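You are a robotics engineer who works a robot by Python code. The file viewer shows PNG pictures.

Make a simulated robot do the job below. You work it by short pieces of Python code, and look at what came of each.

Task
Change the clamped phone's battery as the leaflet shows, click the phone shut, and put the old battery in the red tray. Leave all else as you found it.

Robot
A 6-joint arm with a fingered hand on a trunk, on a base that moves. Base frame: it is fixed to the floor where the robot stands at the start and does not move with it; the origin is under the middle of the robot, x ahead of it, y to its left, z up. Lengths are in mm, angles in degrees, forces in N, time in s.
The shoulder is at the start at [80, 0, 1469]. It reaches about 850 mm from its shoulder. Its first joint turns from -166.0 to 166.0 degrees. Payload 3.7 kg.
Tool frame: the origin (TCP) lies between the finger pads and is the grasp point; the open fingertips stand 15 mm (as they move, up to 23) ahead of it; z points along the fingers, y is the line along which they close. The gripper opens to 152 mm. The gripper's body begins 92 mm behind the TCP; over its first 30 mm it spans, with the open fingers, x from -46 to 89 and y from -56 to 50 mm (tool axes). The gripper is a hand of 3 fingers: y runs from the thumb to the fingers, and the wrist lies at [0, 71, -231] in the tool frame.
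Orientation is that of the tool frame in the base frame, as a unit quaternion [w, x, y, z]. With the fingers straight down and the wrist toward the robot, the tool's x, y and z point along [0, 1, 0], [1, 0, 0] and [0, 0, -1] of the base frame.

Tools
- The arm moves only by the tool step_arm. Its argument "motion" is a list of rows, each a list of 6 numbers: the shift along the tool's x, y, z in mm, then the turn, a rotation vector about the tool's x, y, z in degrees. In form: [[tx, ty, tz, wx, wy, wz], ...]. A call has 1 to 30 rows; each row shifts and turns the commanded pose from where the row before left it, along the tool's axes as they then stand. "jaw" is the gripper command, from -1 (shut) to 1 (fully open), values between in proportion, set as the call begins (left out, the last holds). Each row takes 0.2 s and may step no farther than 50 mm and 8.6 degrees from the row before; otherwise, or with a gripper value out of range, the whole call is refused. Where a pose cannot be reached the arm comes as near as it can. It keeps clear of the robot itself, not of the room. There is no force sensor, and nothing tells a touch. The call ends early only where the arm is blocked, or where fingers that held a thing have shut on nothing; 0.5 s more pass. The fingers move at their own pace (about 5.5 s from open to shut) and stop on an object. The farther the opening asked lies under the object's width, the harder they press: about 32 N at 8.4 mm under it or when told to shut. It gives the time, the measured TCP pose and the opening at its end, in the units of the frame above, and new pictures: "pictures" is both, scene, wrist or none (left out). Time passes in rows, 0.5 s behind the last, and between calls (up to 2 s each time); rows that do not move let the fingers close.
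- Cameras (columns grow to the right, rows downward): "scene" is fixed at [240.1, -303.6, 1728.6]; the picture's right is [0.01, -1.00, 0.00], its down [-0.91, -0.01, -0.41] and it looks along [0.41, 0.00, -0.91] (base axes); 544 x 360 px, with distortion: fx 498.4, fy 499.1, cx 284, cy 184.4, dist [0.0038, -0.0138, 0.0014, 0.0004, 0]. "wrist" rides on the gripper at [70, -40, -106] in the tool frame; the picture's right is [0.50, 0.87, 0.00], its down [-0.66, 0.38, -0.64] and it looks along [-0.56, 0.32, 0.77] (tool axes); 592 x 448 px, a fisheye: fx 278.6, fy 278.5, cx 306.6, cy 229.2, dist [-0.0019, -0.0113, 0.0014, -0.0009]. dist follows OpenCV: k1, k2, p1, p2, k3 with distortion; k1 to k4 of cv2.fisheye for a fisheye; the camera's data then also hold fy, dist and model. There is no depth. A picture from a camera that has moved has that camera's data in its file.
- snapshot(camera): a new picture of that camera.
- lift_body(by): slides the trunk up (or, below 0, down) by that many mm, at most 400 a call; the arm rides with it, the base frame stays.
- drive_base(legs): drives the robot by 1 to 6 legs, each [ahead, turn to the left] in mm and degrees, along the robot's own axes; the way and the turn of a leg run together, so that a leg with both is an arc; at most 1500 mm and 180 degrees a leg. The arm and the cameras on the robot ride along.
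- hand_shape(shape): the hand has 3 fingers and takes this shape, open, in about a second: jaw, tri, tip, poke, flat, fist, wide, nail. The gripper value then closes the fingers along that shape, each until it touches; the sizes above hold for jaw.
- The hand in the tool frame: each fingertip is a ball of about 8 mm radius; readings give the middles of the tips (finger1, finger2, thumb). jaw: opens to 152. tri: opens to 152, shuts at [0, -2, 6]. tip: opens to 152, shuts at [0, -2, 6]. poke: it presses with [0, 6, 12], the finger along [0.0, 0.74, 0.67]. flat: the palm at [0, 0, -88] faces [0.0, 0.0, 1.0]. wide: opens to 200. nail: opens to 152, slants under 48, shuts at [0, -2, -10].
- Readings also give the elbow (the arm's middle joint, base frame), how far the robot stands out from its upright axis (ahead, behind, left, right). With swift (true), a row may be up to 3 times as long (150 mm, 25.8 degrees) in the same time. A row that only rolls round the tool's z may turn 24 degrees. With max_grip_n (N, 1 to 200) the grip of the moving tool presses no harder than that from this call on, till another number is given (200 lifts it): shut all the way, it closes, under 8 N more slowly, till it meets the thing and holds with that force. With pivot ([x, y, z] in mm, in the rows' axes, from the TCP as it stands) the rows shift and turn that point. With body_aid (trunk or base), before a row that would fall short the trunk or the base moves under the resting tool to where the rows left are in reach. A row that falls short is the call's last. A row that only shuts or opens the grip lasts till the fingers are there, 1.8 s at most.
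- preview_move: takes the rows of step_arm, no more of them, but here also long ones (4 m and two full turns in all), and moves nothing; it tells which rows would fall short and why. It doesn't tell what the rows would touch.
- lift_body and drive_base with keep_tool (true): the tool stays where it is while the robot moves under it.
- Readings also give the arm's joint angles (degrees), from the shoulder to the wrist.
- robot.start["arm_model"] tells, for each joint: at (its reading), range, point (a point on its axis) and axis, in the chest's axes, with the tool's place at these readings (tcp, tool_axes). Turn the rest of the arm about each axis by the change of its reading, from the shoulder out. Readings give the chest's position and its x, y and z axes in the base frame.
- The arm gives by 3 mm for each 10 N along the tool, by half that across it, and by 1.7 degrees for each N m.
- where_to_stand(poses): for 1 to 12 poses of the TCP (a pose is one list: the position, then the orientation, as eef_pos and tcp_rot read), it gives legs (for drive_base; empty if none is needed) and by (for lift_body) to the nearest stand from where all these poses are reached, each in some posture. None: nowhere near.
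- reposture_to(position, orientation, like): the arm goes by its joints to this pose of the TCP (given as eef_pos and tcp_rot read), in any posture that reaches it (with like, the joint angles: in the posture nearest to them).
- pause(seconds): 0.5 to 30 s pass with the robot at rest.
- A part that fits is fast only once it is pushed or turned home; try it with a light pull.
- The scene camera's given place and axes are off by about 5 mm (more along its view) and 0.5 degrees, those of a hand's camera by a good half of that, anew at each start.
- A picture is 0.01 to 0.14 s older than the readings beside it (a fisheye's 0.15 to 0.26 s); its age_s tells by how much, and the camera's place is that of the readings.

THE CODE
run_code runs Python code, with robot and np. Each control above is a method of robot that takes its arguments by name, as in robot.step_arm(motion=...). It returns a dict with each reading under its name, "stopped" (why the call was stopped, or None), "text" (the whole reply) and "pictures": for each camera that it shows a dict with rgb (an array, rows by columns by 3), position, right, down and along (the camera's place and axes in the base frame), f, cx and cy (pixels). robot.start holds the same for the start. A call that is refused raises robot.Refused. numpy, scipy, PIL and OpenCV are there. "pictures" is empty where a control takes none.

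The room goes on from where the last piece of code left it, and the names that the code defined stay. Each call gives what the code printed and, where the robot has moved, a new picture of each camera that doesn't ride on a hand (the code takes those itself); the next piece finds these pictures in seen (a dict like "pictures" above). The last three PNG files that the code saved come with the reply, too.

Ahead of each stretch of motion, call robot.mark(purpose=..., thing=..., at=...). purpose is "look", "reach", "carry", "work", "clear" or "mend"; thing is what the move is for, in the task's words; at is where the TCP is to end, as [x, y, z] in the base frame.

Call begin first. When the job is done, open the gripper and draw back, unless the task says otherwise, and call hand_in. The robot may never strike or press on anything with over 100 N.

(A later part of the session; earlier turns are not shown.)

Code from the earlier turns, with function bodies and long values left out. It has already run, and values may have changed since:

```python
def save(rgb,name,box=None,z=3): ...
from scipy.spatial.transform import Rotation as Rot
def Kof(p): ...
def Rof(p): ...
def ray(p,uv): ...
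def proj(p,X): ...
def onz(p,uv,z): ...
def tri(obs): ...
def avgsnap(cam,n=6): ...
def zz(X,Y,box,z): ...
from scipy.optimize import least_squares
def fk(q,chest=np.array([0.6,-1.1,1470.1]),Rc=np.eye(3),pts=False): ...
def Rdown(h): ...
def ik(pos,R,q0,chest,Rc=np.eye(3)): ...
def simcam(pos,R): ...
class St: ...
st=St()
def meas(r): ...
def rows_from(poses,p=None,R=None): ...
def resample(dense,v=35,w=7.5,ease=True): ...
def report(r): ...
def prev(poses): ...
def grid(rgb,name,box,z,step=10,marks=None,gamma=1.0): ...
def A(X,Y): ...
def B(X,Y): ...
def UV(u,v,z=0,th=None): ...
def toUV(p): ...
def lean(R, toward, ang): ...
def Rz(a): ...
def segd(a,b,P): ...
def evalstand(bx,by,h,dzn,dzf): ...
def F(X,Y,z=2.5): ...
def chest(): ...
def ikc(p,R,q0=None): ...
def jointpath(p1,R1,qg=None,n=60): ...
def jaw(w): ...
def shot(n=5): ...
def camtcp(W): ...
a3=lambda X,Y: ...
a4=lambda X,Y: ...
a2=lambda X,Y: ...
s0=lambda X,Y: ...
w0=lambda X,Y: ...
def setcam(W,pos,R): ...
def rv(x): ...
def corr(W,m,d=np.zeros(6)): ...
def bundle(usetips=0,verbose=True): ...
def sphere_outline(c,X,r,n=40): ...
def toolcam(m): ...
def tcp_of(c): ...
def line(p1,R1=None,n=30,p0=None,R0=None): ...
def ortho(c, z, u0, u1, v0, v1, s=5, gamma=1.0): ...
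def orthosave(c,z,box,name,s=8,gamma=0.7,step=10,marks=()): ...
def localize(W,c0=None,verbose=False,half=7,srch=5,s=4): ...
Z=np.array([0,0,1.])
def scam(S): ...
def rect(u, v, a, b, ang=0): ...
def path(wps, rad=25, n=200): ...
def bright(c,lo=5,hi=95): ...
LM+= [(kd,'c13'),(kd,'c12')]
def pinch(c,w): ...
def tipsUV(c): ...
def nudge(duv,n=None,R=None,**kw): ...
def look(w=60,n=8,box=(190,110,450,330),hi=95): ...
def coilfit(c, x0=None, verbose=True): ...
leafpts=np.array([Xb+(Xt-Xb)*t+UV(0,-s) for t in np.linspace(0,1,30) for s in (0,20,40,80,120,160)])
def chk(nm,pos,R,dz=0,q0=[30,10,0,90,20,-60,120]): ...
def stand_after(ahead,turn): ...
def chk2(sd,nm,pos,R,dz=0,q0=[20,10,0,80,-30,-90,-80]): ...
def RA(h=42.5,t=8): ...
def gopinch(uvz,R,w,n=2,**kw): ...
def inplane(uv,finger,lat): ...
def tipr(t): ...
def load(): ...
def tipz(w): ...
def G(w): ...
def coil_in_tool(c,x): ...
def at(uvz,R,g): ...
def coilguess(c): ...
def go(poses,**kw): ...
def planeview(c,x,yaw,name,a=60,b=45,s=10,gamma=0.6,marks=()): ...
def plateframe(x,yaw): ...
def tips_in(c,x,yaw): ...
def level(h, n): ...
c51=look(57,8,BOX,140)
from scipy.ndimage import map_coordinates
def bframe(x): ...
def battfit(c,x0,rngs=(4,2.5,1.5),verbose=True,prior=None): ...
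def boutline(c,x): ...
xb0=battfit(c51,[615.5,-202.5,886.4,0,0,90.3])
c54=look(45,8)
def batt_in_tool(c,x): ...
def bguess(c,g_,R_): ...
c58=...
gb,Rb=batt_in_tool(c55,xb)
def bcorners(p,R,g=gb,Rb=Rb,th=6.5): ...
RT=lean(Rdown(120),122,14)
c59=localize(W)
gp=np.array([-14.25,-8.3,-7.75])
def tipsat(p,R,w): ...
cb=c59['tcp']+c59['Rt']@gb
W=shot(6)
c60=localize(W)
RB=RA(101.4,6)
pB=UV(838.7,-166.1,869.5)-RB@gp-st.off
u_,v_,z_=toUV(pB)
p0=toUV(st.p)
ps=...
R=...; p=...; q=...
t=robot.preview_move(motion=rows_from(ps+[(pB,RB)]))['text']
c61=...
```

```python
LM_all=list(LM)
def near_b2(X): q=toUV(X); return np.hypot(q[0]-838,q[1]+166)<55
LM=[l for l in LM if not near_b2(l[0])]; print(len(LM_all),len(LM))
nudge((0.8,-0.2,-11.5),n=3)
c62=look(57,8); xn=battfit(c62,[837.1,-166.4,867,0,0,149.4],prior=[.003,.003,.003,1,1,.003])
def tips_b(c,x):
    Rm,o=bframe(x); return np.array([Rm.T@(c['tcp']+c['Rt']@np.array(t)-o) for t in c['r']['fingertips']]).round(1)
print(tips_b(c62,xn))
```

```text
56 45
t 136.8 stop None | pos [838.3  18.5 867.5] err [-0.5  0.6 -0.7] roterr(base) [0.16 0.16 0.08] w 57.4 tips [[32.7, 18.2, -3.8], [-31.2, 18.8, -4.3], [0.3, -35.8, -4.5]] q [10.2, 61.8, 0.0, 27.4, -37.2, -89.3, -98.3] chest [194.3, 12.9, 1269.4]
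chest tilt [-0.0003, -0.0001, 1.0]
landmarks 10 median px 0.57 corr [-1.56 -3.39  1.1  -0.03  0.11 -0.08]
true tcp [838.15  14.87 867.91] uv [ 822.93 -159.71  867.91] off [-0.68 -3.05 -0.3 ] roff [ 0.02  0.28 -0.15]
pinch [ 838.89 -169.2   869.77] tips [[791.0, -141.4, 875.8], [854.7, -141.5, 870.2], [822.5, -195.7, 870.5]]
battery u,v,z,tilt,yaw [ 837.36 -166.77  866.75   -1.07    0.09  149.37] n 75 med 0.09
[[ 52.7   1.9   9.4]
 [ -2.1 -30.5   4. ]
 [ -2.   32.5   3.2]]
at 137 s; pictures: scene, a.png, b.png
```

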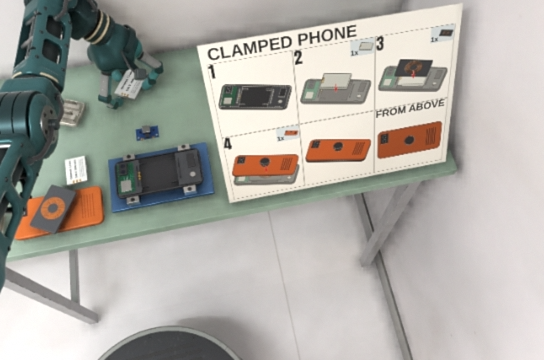

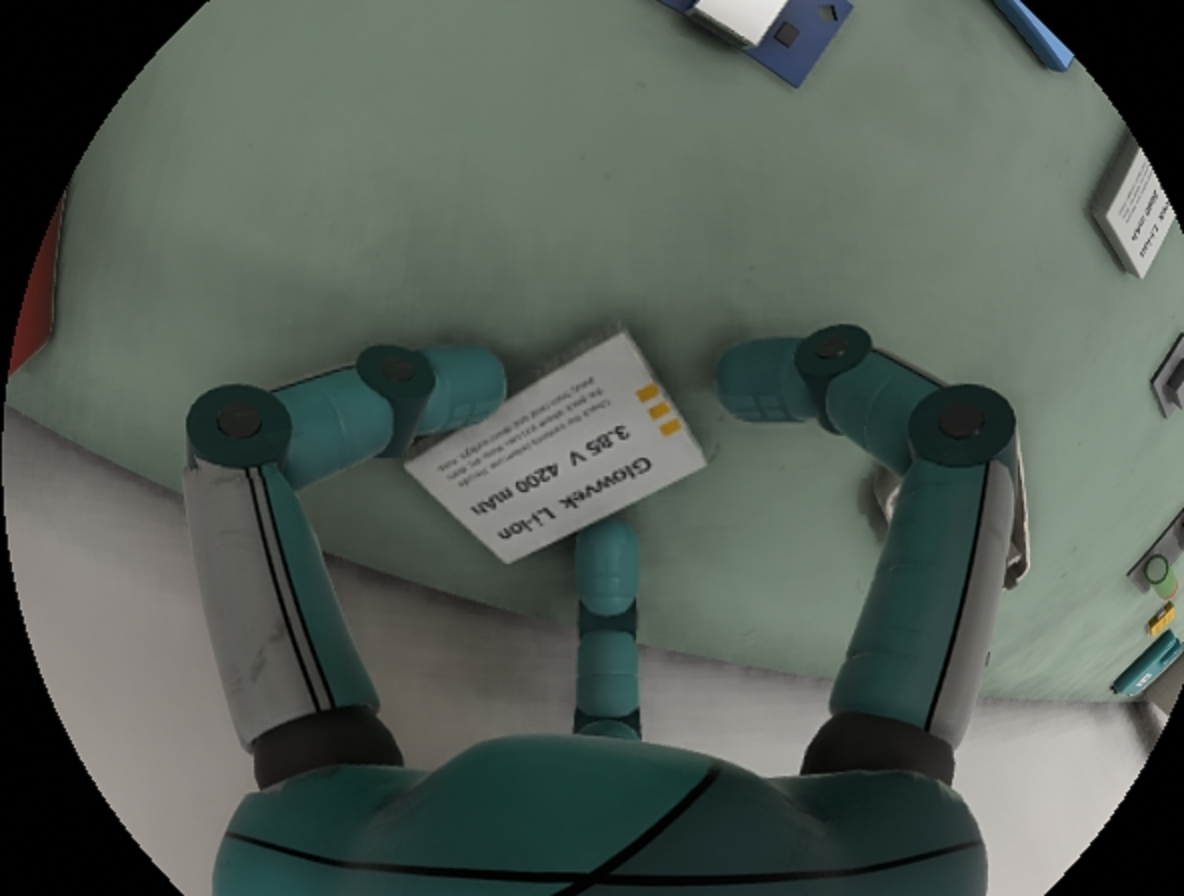

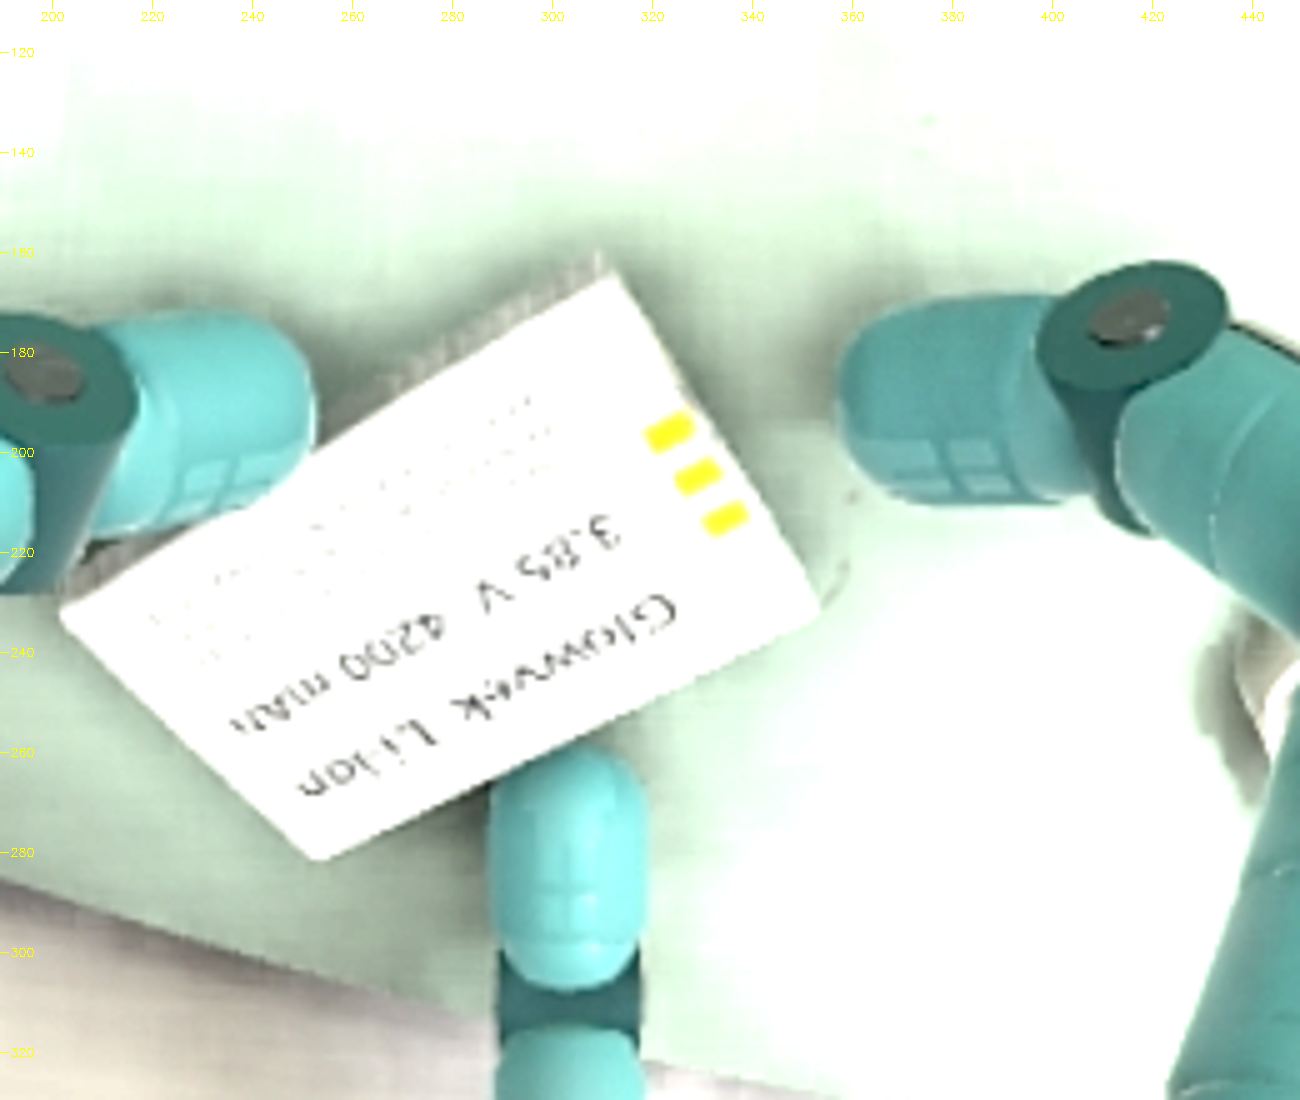

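```python
nudge((-0.1,1.1,-2.4),n=1)
p=st.p+UV(0,0,-1.9)
go([(p,st.R)]*5,jaw=jaw(34),max_grip_n=16)
c63=look(51,8); xn=battfit(c63,[837.3,-166.7,867,0,0,149.4],prior=[.003,.003,.003,1,1,.003]); print(tips_b(c63,xn)); print(batt_in_tool(c63,xn)[0].round(2))
```

```text
t 137.3 stop None | pos [840.1  18.  868.1] err [ 1.6 -1.   2.3] roterr(base) [-0.28 -0.11 -0.01] w 56.5 tips [[32.7, 18.2, -3.8], [-31.3, 18.4, -3.5], [0.0, -37.3, -4.2]] q [10.1, 62.2, 0.0, 26.2, -37.5, -88.8, -97.6] chest [194.7, 13.4, 1269.7]
chest tilt [-0.0011, -0.0004, 1.0]
t 138.5 stop None | pos [837.9  20.2 862.2] err [-0.6  1.2 -1.7] roterr(base) [ 0.18 -0.07  0.08] w 44.4 tips [[13.3, 7.4, -16.7], [-29.1, 16.6, -7.5], [-0.4, -31.9, -9.9]] q [10.1, 62.1, 0.0, 25.8, -37.1, -88.2, -97.3] chest [193.6, 14.0, 1270.0]
chest tilt [-0.0005, -0.0001, 1.0]
landmarks 10 median px 0.58 corr [-0.7  -1.97  0.14 -0.09  0.05 -0.15]
true tcp [837.97  16.63 862.94] uv [ 823.11 -157.96  862.94] off [-0.55 -2.36 -0.98] roff [ 0.16  0.1  -0.16]
pinch [ 838.12 -166.9   868.72] tips [[811.5, -151.4, 881.2], [853.0, -142.1, 868.6], [823.9, -190.4, 871.0]]
battery u,v,z,tilt,yaw [ 837.5  -165.36  867.23   -2.87    1.46  148.31] n 61 med 0.07
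[[ 29.4   2.5  14. ]
 [ -1.  -27.8   3. ]
 [ -1.6  28.6   2.1]]
[-14.01  -6.92  -5.99]
at 139 s; pictures: scene, a.png, b.png
```

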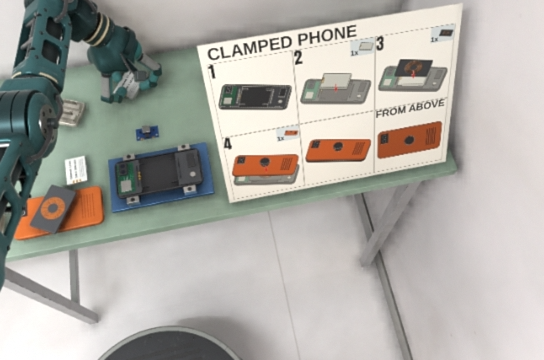

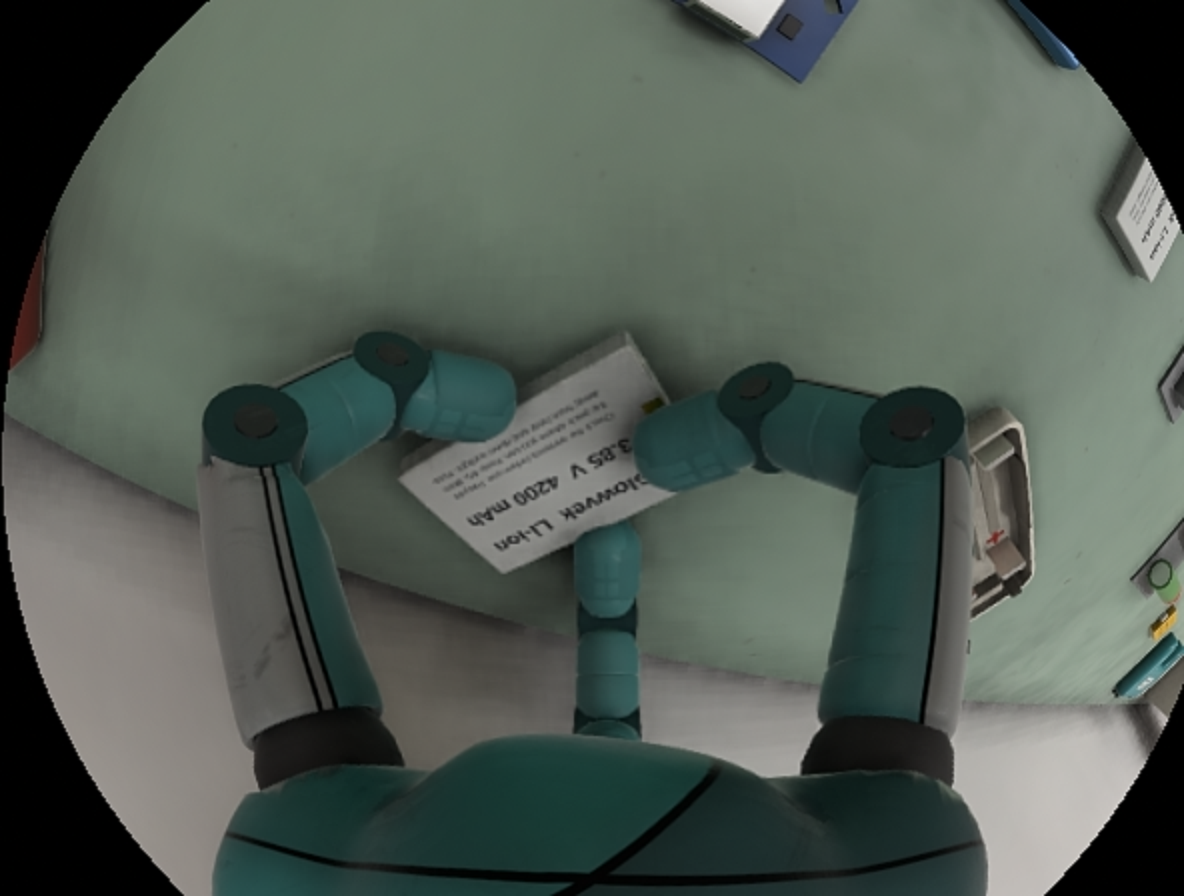

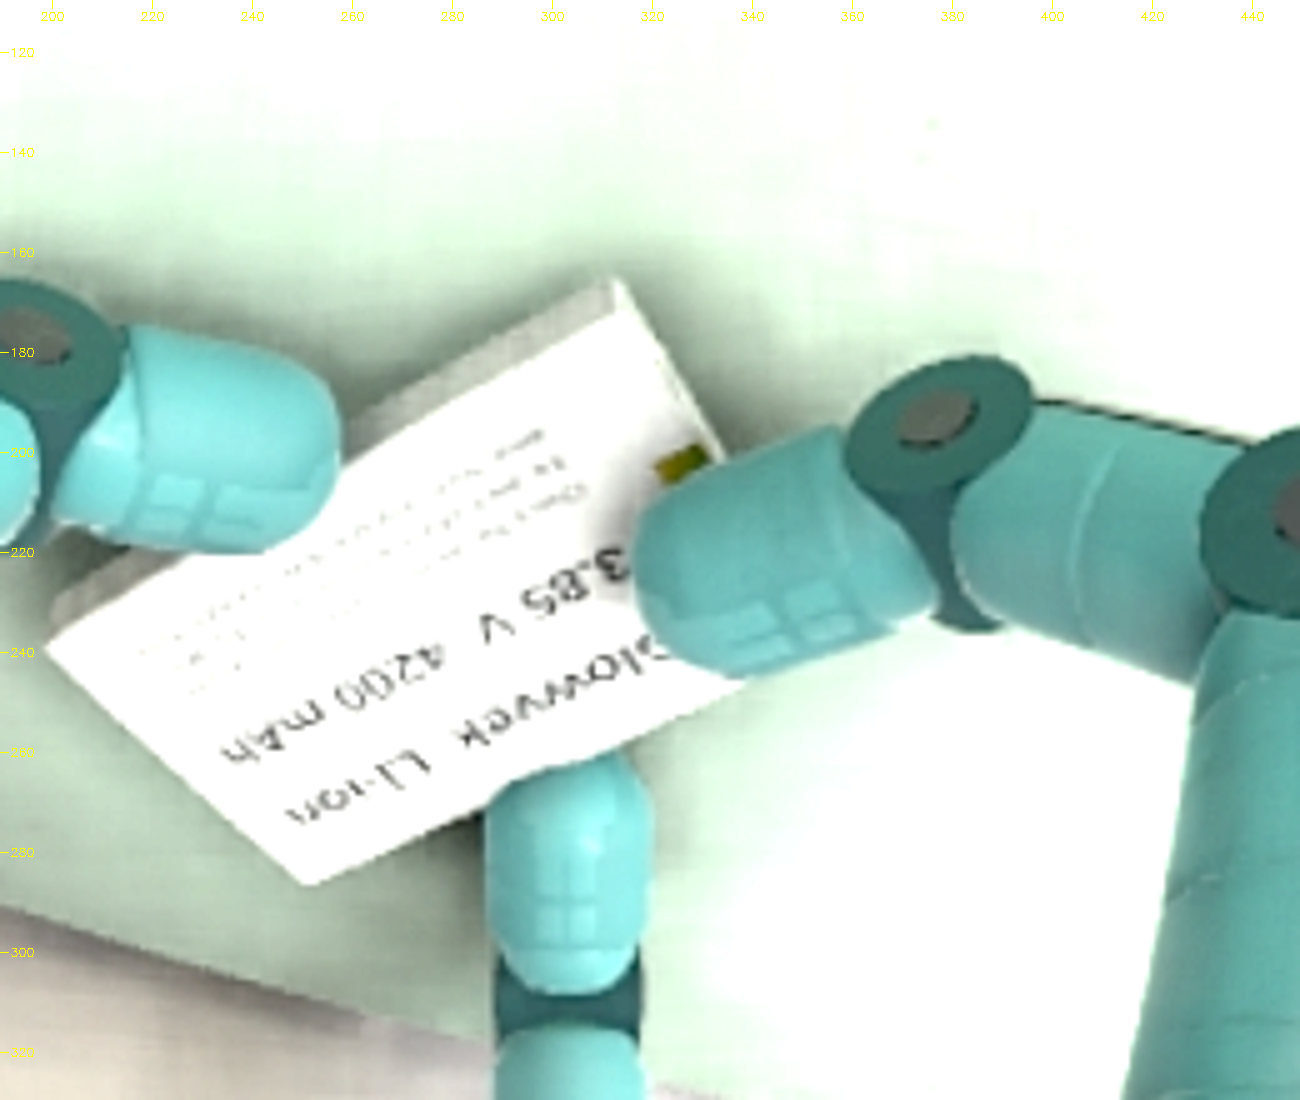

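```python
q0=st.r['joint angles']
for nm,p,R in [('a',(780,-170,905),RA(100,3)),('b',(760,-175,905),RA(100,2)),('c',(745,-178,905),RA(100,2)),('d',(730,-180,905),RA(100,2)),('e',(745,-178,905),RA(90,2)),('f',(745,-178,905),RA(100,5)),('g',(720,-178,903),RA(98,3))]:
    for dz in (0,200): chk(nm+' %d'%dz,UV(*p),R,dz,q0)
for z in (900,896,892,884):
    for t in (6,7): chk('ph %d %d'%(z,t),UV(615,-185,z),RA(43,t),205,[20,10,0,80,-30,-90,-80])
```

```text
a 0 [  12.   47.    0.   67.  -40. -106. -112.] 0.0 leaf fore/hand/cam 231 229 136 cam uv [ 713. -211. 1013.] wrist [ 793. -106. 1137.]
a 200 [ 12.  51.   0.  13. -42. -66. -80.] 11.4 leaf fore/hand/cam 232 224 136 cam uv [ 713. -211. 1013.] wrist [ 776. -105. 1142.]
b 0 [  13.   43.    0.   76.  -41. -108. -115.] 0.0 leaf fore/hand/cam 224 215 123 cam uv [ 692. -215. 1012.] wrist [ 769. -109. 1137.]
b 200 [ 13.  46.   0.  24. -41. -71. -84.] 0.0 leaf fore/hand/cam 226 215 123 cam uv [ 692. -215. 1012.] wrist [ 769. -109. 1137.]
c 0 [  13.   40.    0.   81.  -42. -110. -118.] 0.0 leaf fore/hand/cam 219 206 114 cam uv [ 677. -218. 1012.] wrist [ 754. -112. 1137.]
c 200 [ 13.  39.   0.  39. -40. -76. -90.] 0.0 leaf fore/hand/cam 220 206 114 cam uv [ 677. -218. 1012.] wrist [ 754. -112. 1137.]
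d 0 [  14.   38.    0.   85.  -42. -111. -120.] 0.0 leaf fore/hand/cam 215 197 108 cam uv [ 662. -220. 1012.] wrist [ 739. -114. 1137.]
d 200 [ 14.  34.   0.  47. -40. -79. -93.] 0.0 leaf fore/hand/cam 215 197 108 cam uv [ 662. -220. 1012.] wrist [ 739. -114. 1137.]
e 0 [  13.   42.    0.   76.  -44. -114. -109.] 0.0 leaf fore/hand/cam 219 207 124 cam uv [ 671. -205. 1012.] wrist [ 766. -114. 1137.]
e 200 [ 13.  44.   0.  28. -40. -78. -79.] 0.0 leaf fore/hand/cam 220 207 124 cam uv [ 671. -205. 1012.] wrist [ 766. -114. 1137.]
f 0 [  14.   42.    0.   77.  -41. -111. -118.] 0.0 leaf fore/hand/cam 215 205 113 cam uv [ 682. -221. 1014.] wrist [ 765. -118. 1138.]
f 200 [ 14.  44.   0.  29. -39. -74. -89.] 0.0 leaf fore/hand/cam 216 205 113 cam uv [ 682. -221. 1014.] wrist [ 765. -118. 1138.]
g 0 [  14.   37.    0.   86.  -43. -113. -119.] 0.0 leaf fore/hand/cam 213 195 109 cam uv [ 652. -216. 1011.] wrist [ 735. -114. 1135.]
g 200 [ 14.  33.   0.  49. -39. -82. -93.] 0.0 leaf fore/hand/cam 213 195 109 cam uv [ 652. -216. 1011.] wrist [ 735. -114. 1135.]
ph 900 6 [  23.   24.    0.   64.  -28. -114.  -59.] 0.0 leaf fore/hand/cam 150 143 178 cam uv [ 545. -157. 1010.] wrist [ 676. -173. 1133.]
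ph 900 7 [  24.   24.    0.   63.  -27. -114.  -59.] 0.0 leaf fore/hand/cam 146 142 176 cam uv [ 545. -159. 1010.] wrist [ 676. -177. 1133.]
ph 896 6 [  23.   24.    0.   63.  -28. -113.  -58.] 0.0 leaf fore/hand/cam 149 144 177 cam uv [ 545. -157. 1006.] wrist [ 676. -173. 1129.]
ph 896 7 [  24.   24.    0.   62.  -27. -113.  -59.] 0.0 leaf fore/hand/cam 145 142 175 cam uv [ 545. -159. 1006.] wrist [ 676. -177. 1129.]
ph 892 6 [  23.   24.    0.   62.  -27. -112.  -58.] 0.0 leaf fore/hand/cam 149 144 176 cam uv [ 545. -157. 1002.] wrist [ 676. -173. 1125.]
ph 892 7 [  24.   25.    0.   61.  -27. -112.  -58.] 0.0 leaf fore/hand/cam 145 142 174 cam uv [ 545. -159. 1002.] wrist [ 676. -177. 1125.]
ph 884 6 [  23.   25.    0.   59.  -27. -110.  -57.] 0.0 leaf fore/hand/cam 149 145 175 cam uv [ 545. -157.  994.] wrist [ 676. -173. 1117.]
ph 884 7 [  24.   25.    0.   59.  -26. -110.  -57.] 0.0 leaf fore/hand/cam 145 143 173 cam uv [ 545. -159.  994.] wrist [ 676. -177. 1117.]
at 139 s; pictures: none, as the robot has not moved
```

```python
robot.mark(purpose='carry',thing='new battery',at=UV(615.3,-185.5,883).round(1).tolist())
p0=toUV(st.p)
ps=path([(UV(p0[0],p0[1],p0[2]+16),st.R,5),(UV(800,-163,897),RA(101,5),14),(UV(745,-178,905),RA(100,3),24)],rad=12)
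t=robot.preview_move(motion=rows_from(ps))['text']; print(len(ps),t)
go(ps)
if abs(st.r['grip_width']-44.5)<2.5:
    r=robot.lift_body(by=200,keep_tool=True); report(r); print(r['trunk travel left (down, up)'])
c64=look(51,8); gN,RN=batt_in_tool(c63,xn); x64=battfit(c64,bguess(c64,gN,RN))
if x64 is not None: print(tips_b(c64,x64)); print(batt_in_tool(c64,x64)[0].round(2),batt_in_tool(c64,x64)[1].round(3).tolist())
print(robot.preview_move(motion=[[0,0,0,0,0,0]])['text']); print([(st.p+st.R@np.array(t)).round(1).tolist() for t in st.r['fingertips']])
```

```text
9 every row is in reach
fingertips at the last pose, as now bent (base frame): [[753.0, -13.0, 921.0], [792.0, 3.0, 910.0], [772.0, -50.0, 912.0]]
t 140.8 stop None | pos [766.2 -17.3 904.7] err [ 0.5  1.9 -0.3] roterr(base) [ 0.34 -0.05 -0.02] w 44.4 tips [[14.8, 8.2, -15.5], [-29.1, 16.6, -7.5], [-0.6, -32.0, -8.7]] q [13.4, 40.8, 0.0, 79.7, -41.1, -110.3, -117.8] chest [194.3, 13.7, 1269.9]
chest tilt [0.0001, -0.0001, 1.0]
t 144.4 stop None | pos [766.9 -18.6 903.1] err [ 1.2  0.6 -1.9] roterr(base) [ 0.34 -0.05 -0.02] w 44.4 tips [[14.8, 8.2, -15.5], [-29.4, 17.6, -8.3], [-0.2, -32.6, -8.8]] q [13.4, 40.4, 0.0, 35.9, -39.5, -75.9, -89.7] chest [194.1, 14.0, 1469.5]
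[-830.0, 10.0]
landmarks 25 median px 0.37 corr [ 0.11 -2.5   0.55 -0.02  0.05  0.13]
true tcp [766.88 -20.59 903.8 ] uv [ 745.84 -179.59  903.8 ] off [ 1.15 -1.38 -1.2 ] roff [0.31 0.05 0.16]
pinch [ 760.39 -188.66  910.49] tips [[732.0, -171.4, 920.2], [776.1, -163.2, 911.3], [745.4, -212.5, 911.5]]
battery u,v,z,tilt,yaw [ 761.24 -186.84  908.39   -3.72   -1.04  147.05] n 39 med 0.06
[[ 32.3   3.5  13.3]
 [  0.2 -27.8   4.2]
 [ -0.7  30.2   1.8]]
[-15.39  -6.59  -5.51] [[0.852, 0.519, 0.065], [0.513, -0.853, 0.096], [0.105, -0.048, -0.993]]
every row is in reach
fingertips at the last pose, as now bent (base frame): [[753.0, -13.0, 921.0], [793.0, 3.0, 913.0], [773.0, -51.0, 913.0]]
[[750.5, -14.0, 921.4], [792.0, 3.1, 912.4], [772.0, -51.4, 912.9]]
at 144 s; pictures: scene, a.png, b.png
```

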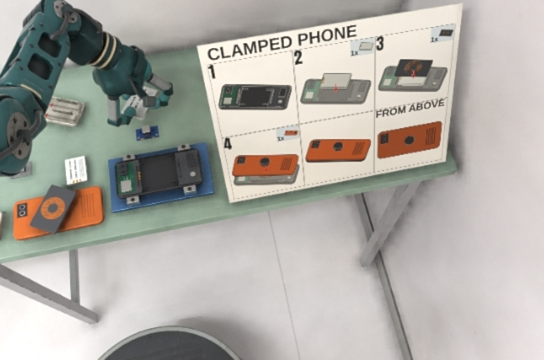

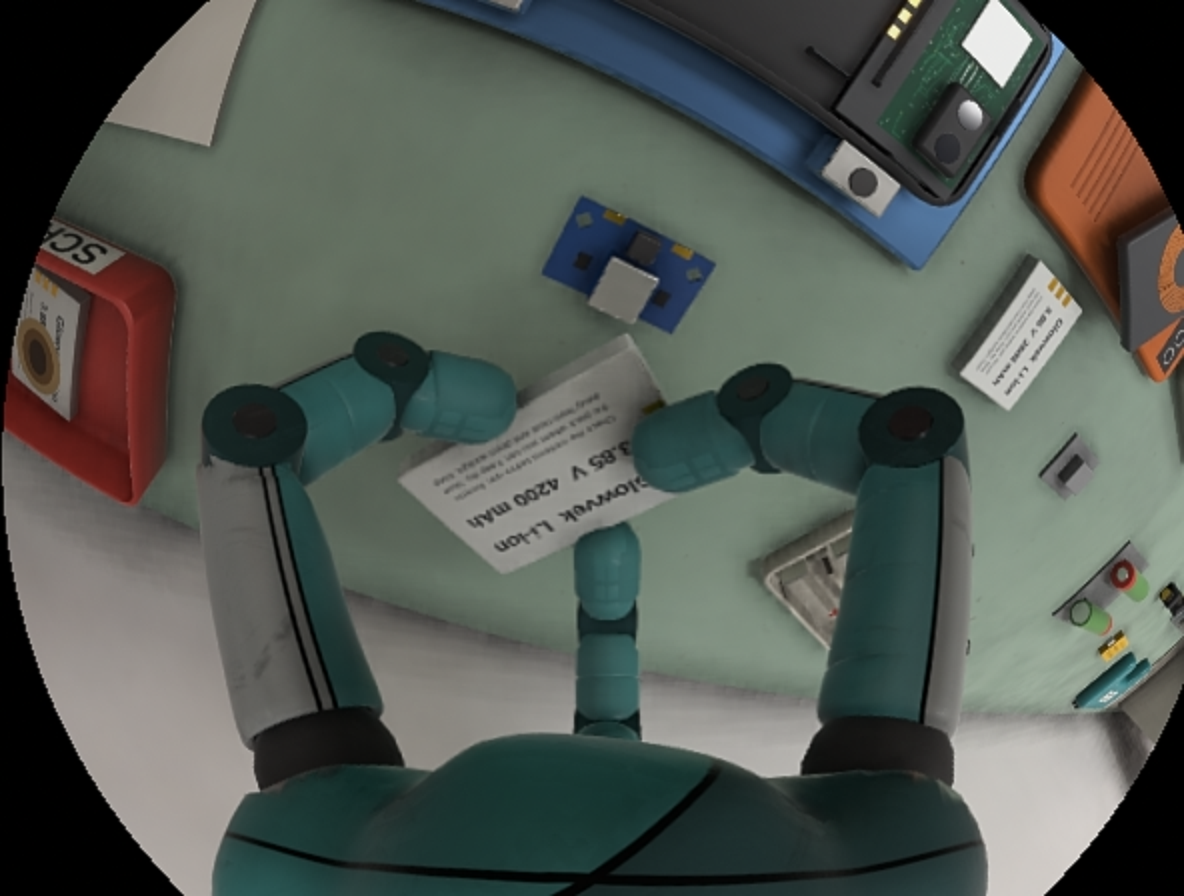

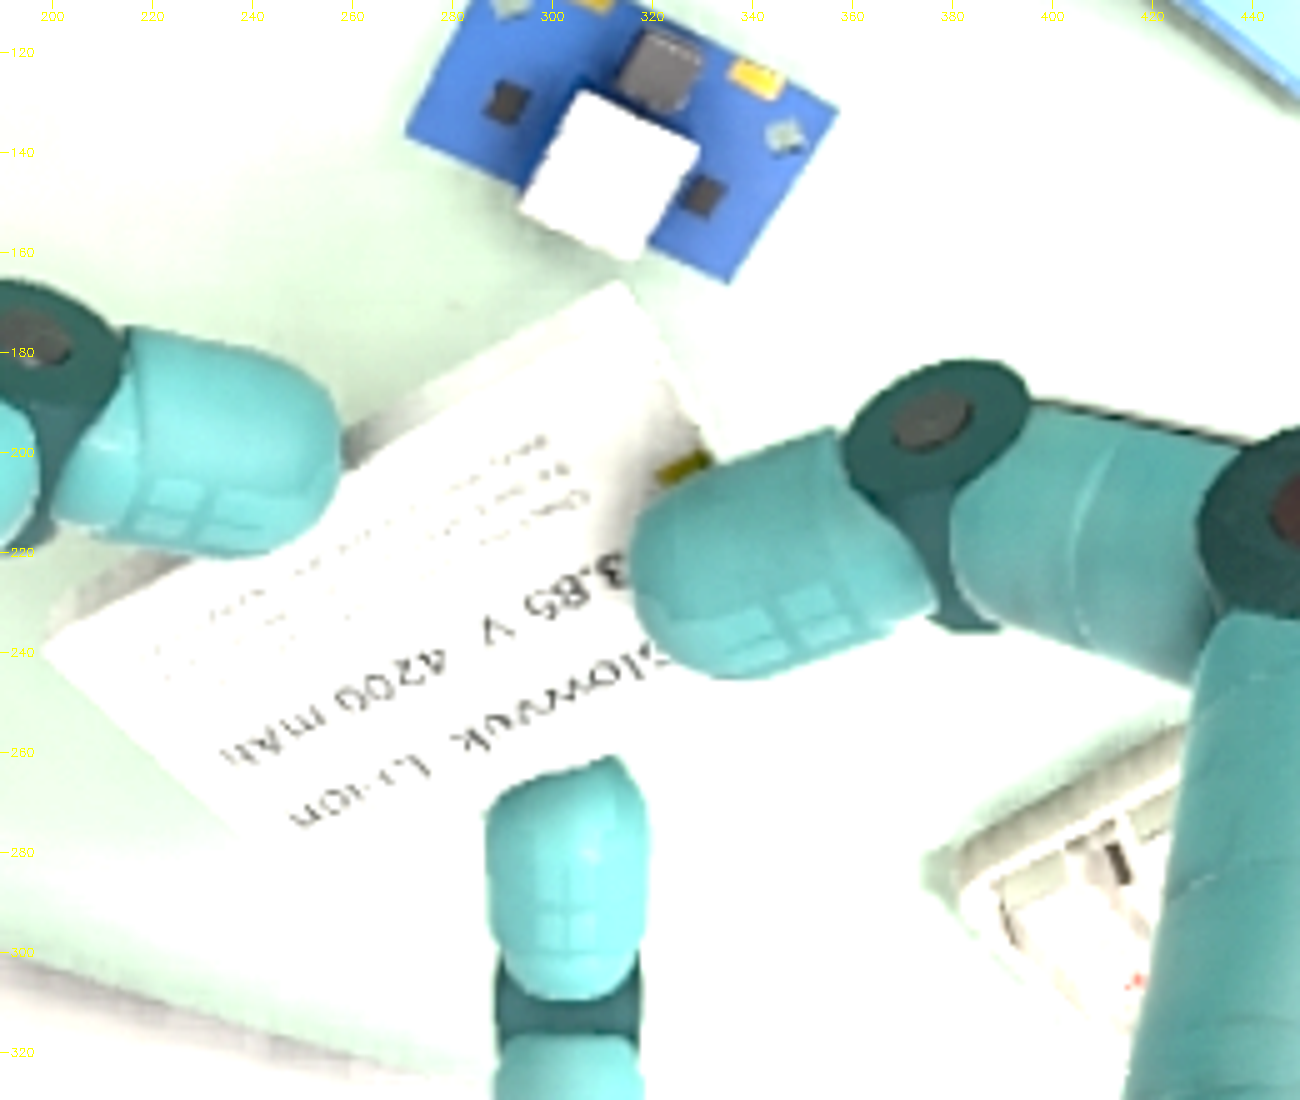

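```python
print(xb0)
Rt_,ot_=bframe([616.1,-202.5,885.3,-0.3,0.6,90.1]); RI=Rt_@RN.T
print(np.degrees(Rot.from_matrix(RI@RA(43,6).T).as_rotvec()).round(2))
st.off=np.array([0.3,-0.6,-1.4]); pI=ot_-RI@gN-st.off; print(toUV(pI))
u_,v_,z_=toUV(pI)
ps=path([(UV(680,-182,906),RA(70,5),20),(UV(u_+8,v_,901),RA(48,6),16),(pI+Z*12,RI,5)],rad=10)
q=st.r['joint angles']
for i,(p,R) in enumerate(ps): q=chk(str(i),p,R,0,q)
t=robot.preview_move(motion=rows_from(ps+[(pI,RI)]))['text']; print(t)
if t.startswith('every'):
    go(ps); c65=look(51,10); x65=battfit(c65,bguess(c65,gN,RN)); print(tips_b(c65,x65),batt_in_tool(c65,x65)[0].round(2))
```

```text
[ 616.07 -202.62  885.26   -0.15    0.57   90.09]
[ 0.68 -2.64  0.05]
[ 614.83 -185.73  882.35]
0 [ 14.  39.   0.  39. -39. -79. -88.] 0.0 leaf fore/hand/cam 216 202 113 cam uv [ 669. -215. 1013.] wrist [ 755. -116. 1137.]
1 [ 14.  37.   0.  43. -38. -85. -85.] 0.0 leaf fore/hand/cam 210 194 116 cam uv [ 650. -208. 1014.] wrist [ 748. -121. 1138.]
2 [ 15.  35.   0.  46. -37. -90. -81.] 0.0 leaf fore/hand/cam 203 186 121 cam uv [ 632. -200. 1014.] wrist [ 741. -127. 1138.]
3 [ 16.  34.   0.  50. -36. -96. -78.] 0.0 leaf fore/hand/cam 194 178 129 cam uv [ 615. -193. 1015.] wrist [ 733. -134. 1139.]
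4 [  18.   32.    0.   53.  -34. -100.  -74.] 0.0 leaf fore/hand/cam 184 169 138 cam uv [ 599. -185. 1015.] wrist [ 724. -142. 1138.]
5 [  19.   30.    0.   56.  -33. -104.  -71.] 0.0 leaf fore/hand/cam 175 162 147 cam uv [ 584. -179. 1014.] wrist [ 713. -149. 1137.]
6 [  20.   28.    0.   60.  -32. -108.  -68.] 0.0 leaf fore/hand/cam 166 155 156 cam uv [ 570. -173. 1012.] wrist [ 701. -157. 1136.]
7 [  22.   26.    0.   63.  -30. -111.  -65.] 0.0 leaf fore/hand/cam 158 149 165 cam uv [ 557. -167. 1011.] wrist [ 689. -164. 1135.]
8 [  23.   24.    0.   65.  -29. -113.  -62.] 0.0 leaf fore/hand/cam 153 145 171 cam uv [ 548. -163. 1008.] wrist [ 678. -170. 1133.]
9 [  24.   22.    0.   67.  -28. -113.  -60.] 0.0 leaf fore/hand/cam 150 143 175 cam uv [ 542. -159. 1003.] wrist [ 669. -173. 1131.]
10 [  24.   22.    0.   68.  -27. -113.  -59.] 0.0 leaf fore/hand/cam 150 142 177 cam uv [ 540. -158. 1001.] wrist [ 665. -174. 1130.]
every row is in reach
fingertips at the last pose, as now bent (base frame): [[637.0, -39.0, 900.0], [673.0, -63.0, 891.0], [617.0, -76.0, 888.0]]
t 147.1 stop None | pos [641.  -53.2 893.8] err [ 1.   0.6 -0.5] roterr(base) [-0.02 -0.15 -0.21] w 44.3 tips [[14.8, 8.2, -15.5], [-29.4, 17.6, -8.3], [-0.2, -32.6, -8.8]] q [23.7, 21.7, 0.0, 68.1, -26.8, -112.8, -58.9] chest [193.9, 14.0, 1469.6]
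chest tilt [0.0, 0.0, 1.0]
landmarks 28 median px 0.23 corr [-1.23 -0.56  0.71 -0.13  0.08  0.33]
true tcp [641.78 -54.19 893.2 ] uv [ 616.49 -186.44  893.2 ] off [ 1.77 -0.35 -1.15] roff [-0.02  0.04  0.19]
pinch [ 616.59 -203.9   899.01] tips [[615.1, -171.3, 910.4], [646.5, -203.2, 901.1], [588.4, -204.4, 898.9]]
battery u,v,z,tilt,yaw [ 617.07 -201.74  898.79   -0.83    1.07   89.49] n 52 med 0.07
[[ 30.3   2.5  12. ]
 [ -1.3 -29.4   2.8]
 [ -2.9  28.6  -0.5]] [-12.94  -6.87  -7.15]
at 147 s; pictures: scene, a.png, b.png
```

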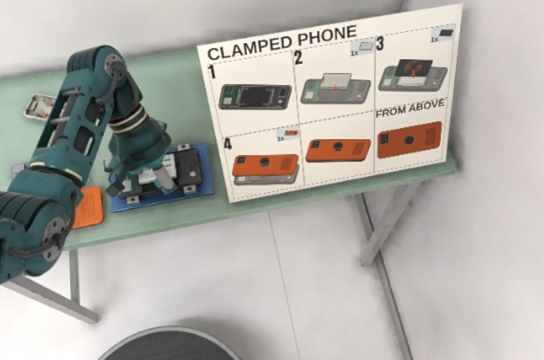

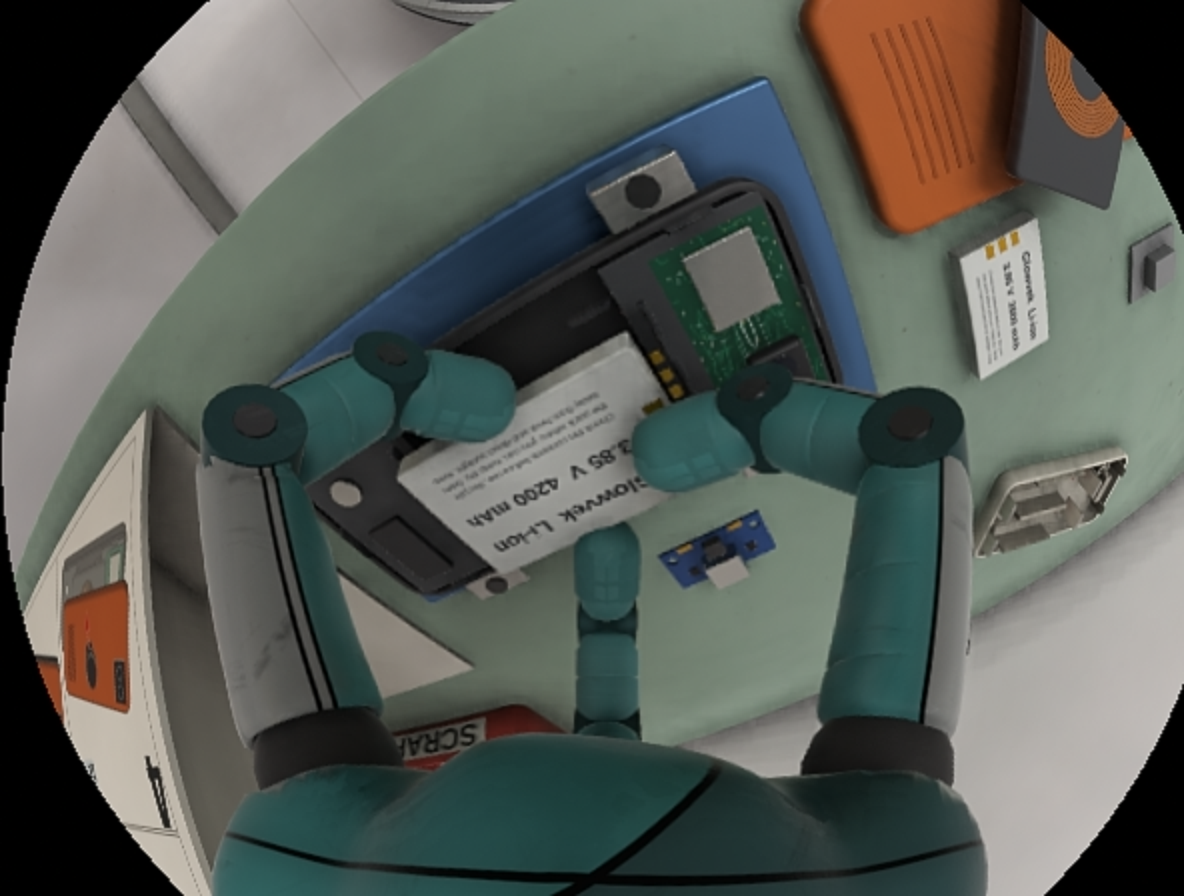

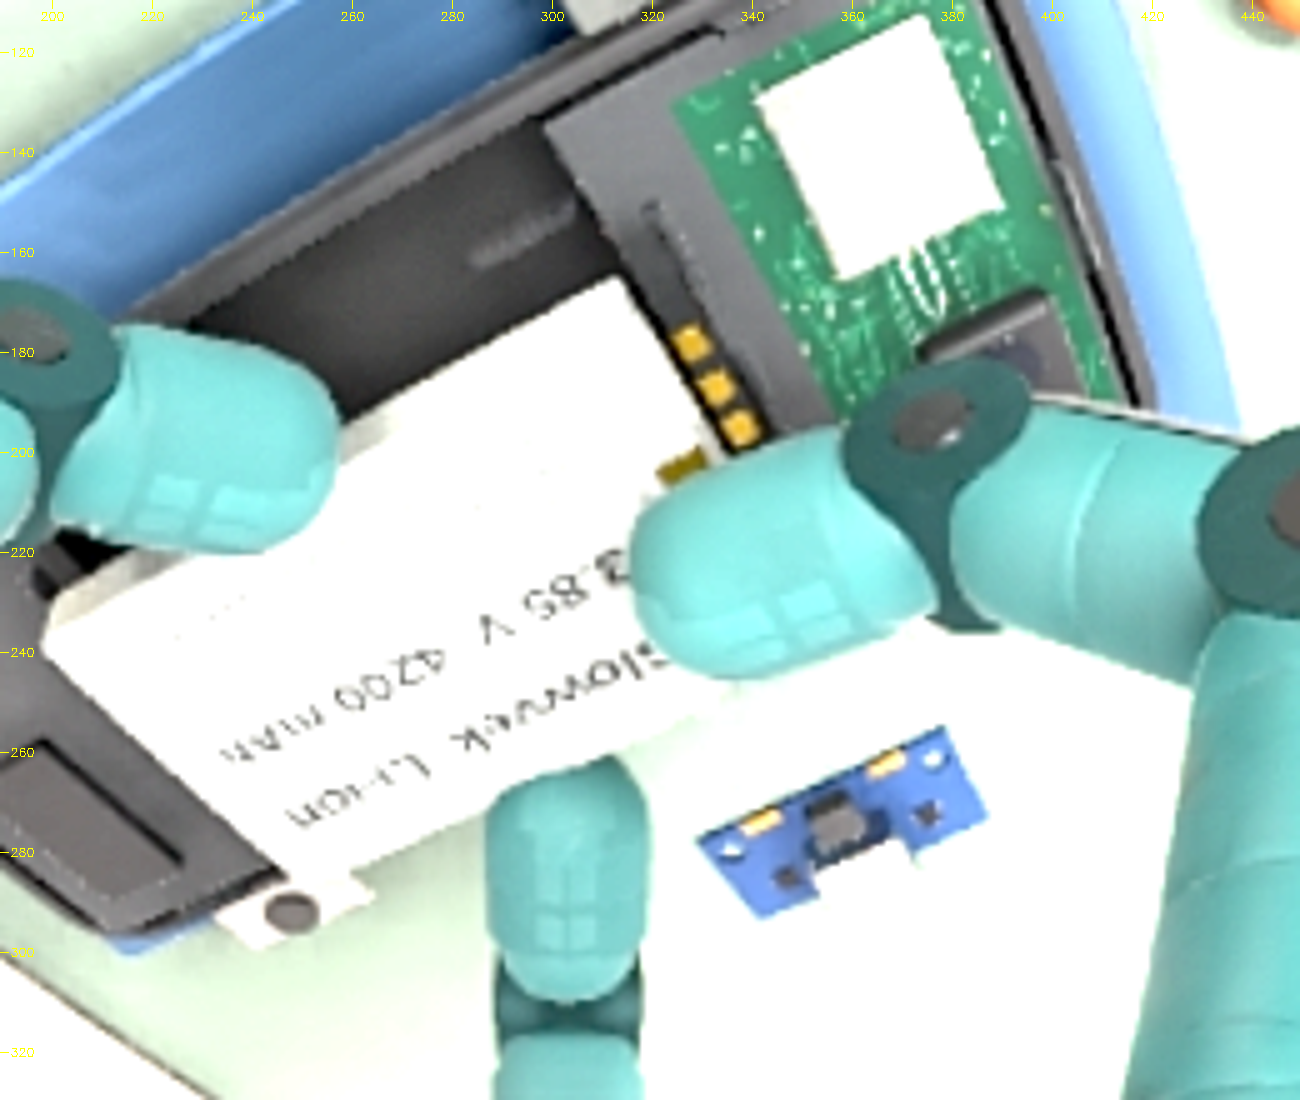

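```python
from scipy.ndimage import gaussian_filter, binary_dilation
def tealmask(c):
    im=c['rgb'].astype(float); t=(im[...,1]-im[...,0])/(im[...,1]+10); return binary_dilation((t>0.27),iterations=3)
def hp(c,s=0.6):
    g=np.log(c['rgb'].astype(float)[...,2]*.5+c['rgb'].astype(float)[...,1]*.5+8); return gaussian_filter(g,s)
gx,gy=np.meshgrid(np.arange(-31.5,31.6,.3),np.arange(-20.5,20.6,.3)); GP=np.c_[gx.ravel(),gy.ravel(),0*gx.ravel()]
def samp(c,img,x):
    Rm,o=bframe(x); px=proj(c,GP@Rm.T+o); return map_coordinates(img,[px[:,1],px[:,0]],order=1).reshape(gx.shape)
def nrm(a,m):
    f=lambda z: gaussian_filter(z*m,8)/(gaussian_filter(m*1.,8)+1e-6); return (a-f(a))*m
x62=battfit(c62,[837.3,-166.7,866.7,0,0,149.4],prior=[.003,.003,.003,1,1,.003]); TPL=samp(c62,hp(c62),x62); TM=samp(c62,tealmask(c62)*1.,x62)<0.01
def labelfit(c,x0,old=False,pr=[.01,.01,.01,.01,.01,.01]):
    I=hp(c); m=TM&(samp(c,tealmask(c)*1.,x0)<0.01)
    if old:
        im=c['rgb'].astype(float); b=binary_dilation(((im[...,0]-im[...,2])/(im[...,0]+10)>0.2),iterations=4)
        from scipy.ndimage import binary_fill_holes
        m&=~((samp(c,binary_fill_holes(b)*1.,x0)>0.01)&(gx<20))
    x=np.array(x0,float)
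    for sg in (3,1.2,0.01):
        T=nrm(gaussian_filter(TPL,sg),m); T/=T[m].std()
        def res(x):
            a=nrm(gaussian_filter(samp(c,I,x),sg),m); a/=a[m].std(); return np.r_[(a-T)[m]*.1,(x-x0)*np.array(pr)]
        s=least_squares(lambda d: res(x+d-1),np.ones(6),diff_step=0.02); x=x+s.x-1
    a=nrm(samp(c,I,x),m); print('label',x.round(2),'ncc',np.corrcoef(a[m],T[m])[0,1].round(3),'cover',m.mean().round(2),'in tool',batt_in_tool(c,x)[0].round(2)); return x
print('c61'); labelfit(c61,np.array([837.1,-166.4,867.3,-1,0,149.4]))
print('c63'); labelfit(c63,xn)
print('c64'); labelfit(c64,x64)
print('c65'); l65=labelfit(c65,x65)
print('c51'); l51=labelfit(c51,xb0,old=True,pr=[.01,.01,.01,1,1,.01])
print('c54'); l54=labelfit(c54,np.array([616.6,-201.98,885.52,-0.77,1.3,89.88]),old=True,pr=[.01,.01,.01,1,1,.01])
grid(bright(c65,2,99.5)['rgb'],'a.png',(180,130,380,310),6,20,gamma=0.55)
grid(bright(c51,2,99.5)['rgb'],'b.png',(180,110,380,290),6,20,gamma=0.55)
```

```text
battery u,v,z,tilt,yaw [ 837.35 -166.77  866.76   -1.07    0.09  149.36] n 75 med 0.09
c61
label [ 837.45 -166.28  867.09   -1.09   -0.07  149.55] ncc 0.966 cover 0.97 in tool [-16.88  -8.8    9.74]
c63
label [ 837.02 -165.32  867.75   -3.13    1.67  148.23] ncc 0.946 cover 0.87 in tool [-13.49  -6.86  -6.46]
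c64
label [ 759.67 -186.76  909.69   -4.72   -0.79  146.62] ncc 0.95 cover 0.87 in tool [-13.77  -6.53  -6.72]
c65
label [ 617.42 -202.18  898.46   -0.1     0.54   90.08] ncc 0.955 cover 0.85 in tool [-13.52  -6.83  -6.86]
c51
label [ 616.27 -202.41  885.11   -0.44    0.7    90.05] ncc 0.959 cover 0.45 in tool [-18.15  -9.84  10.18]
c54
label [ 616.76 -201.89  885.48   -0.58    1.5    89.74] ncc 0.951 cover 0.33 in tool [-14.81  -7.06  -3.73]
at 147 s; pictures: a.png, b.png
```

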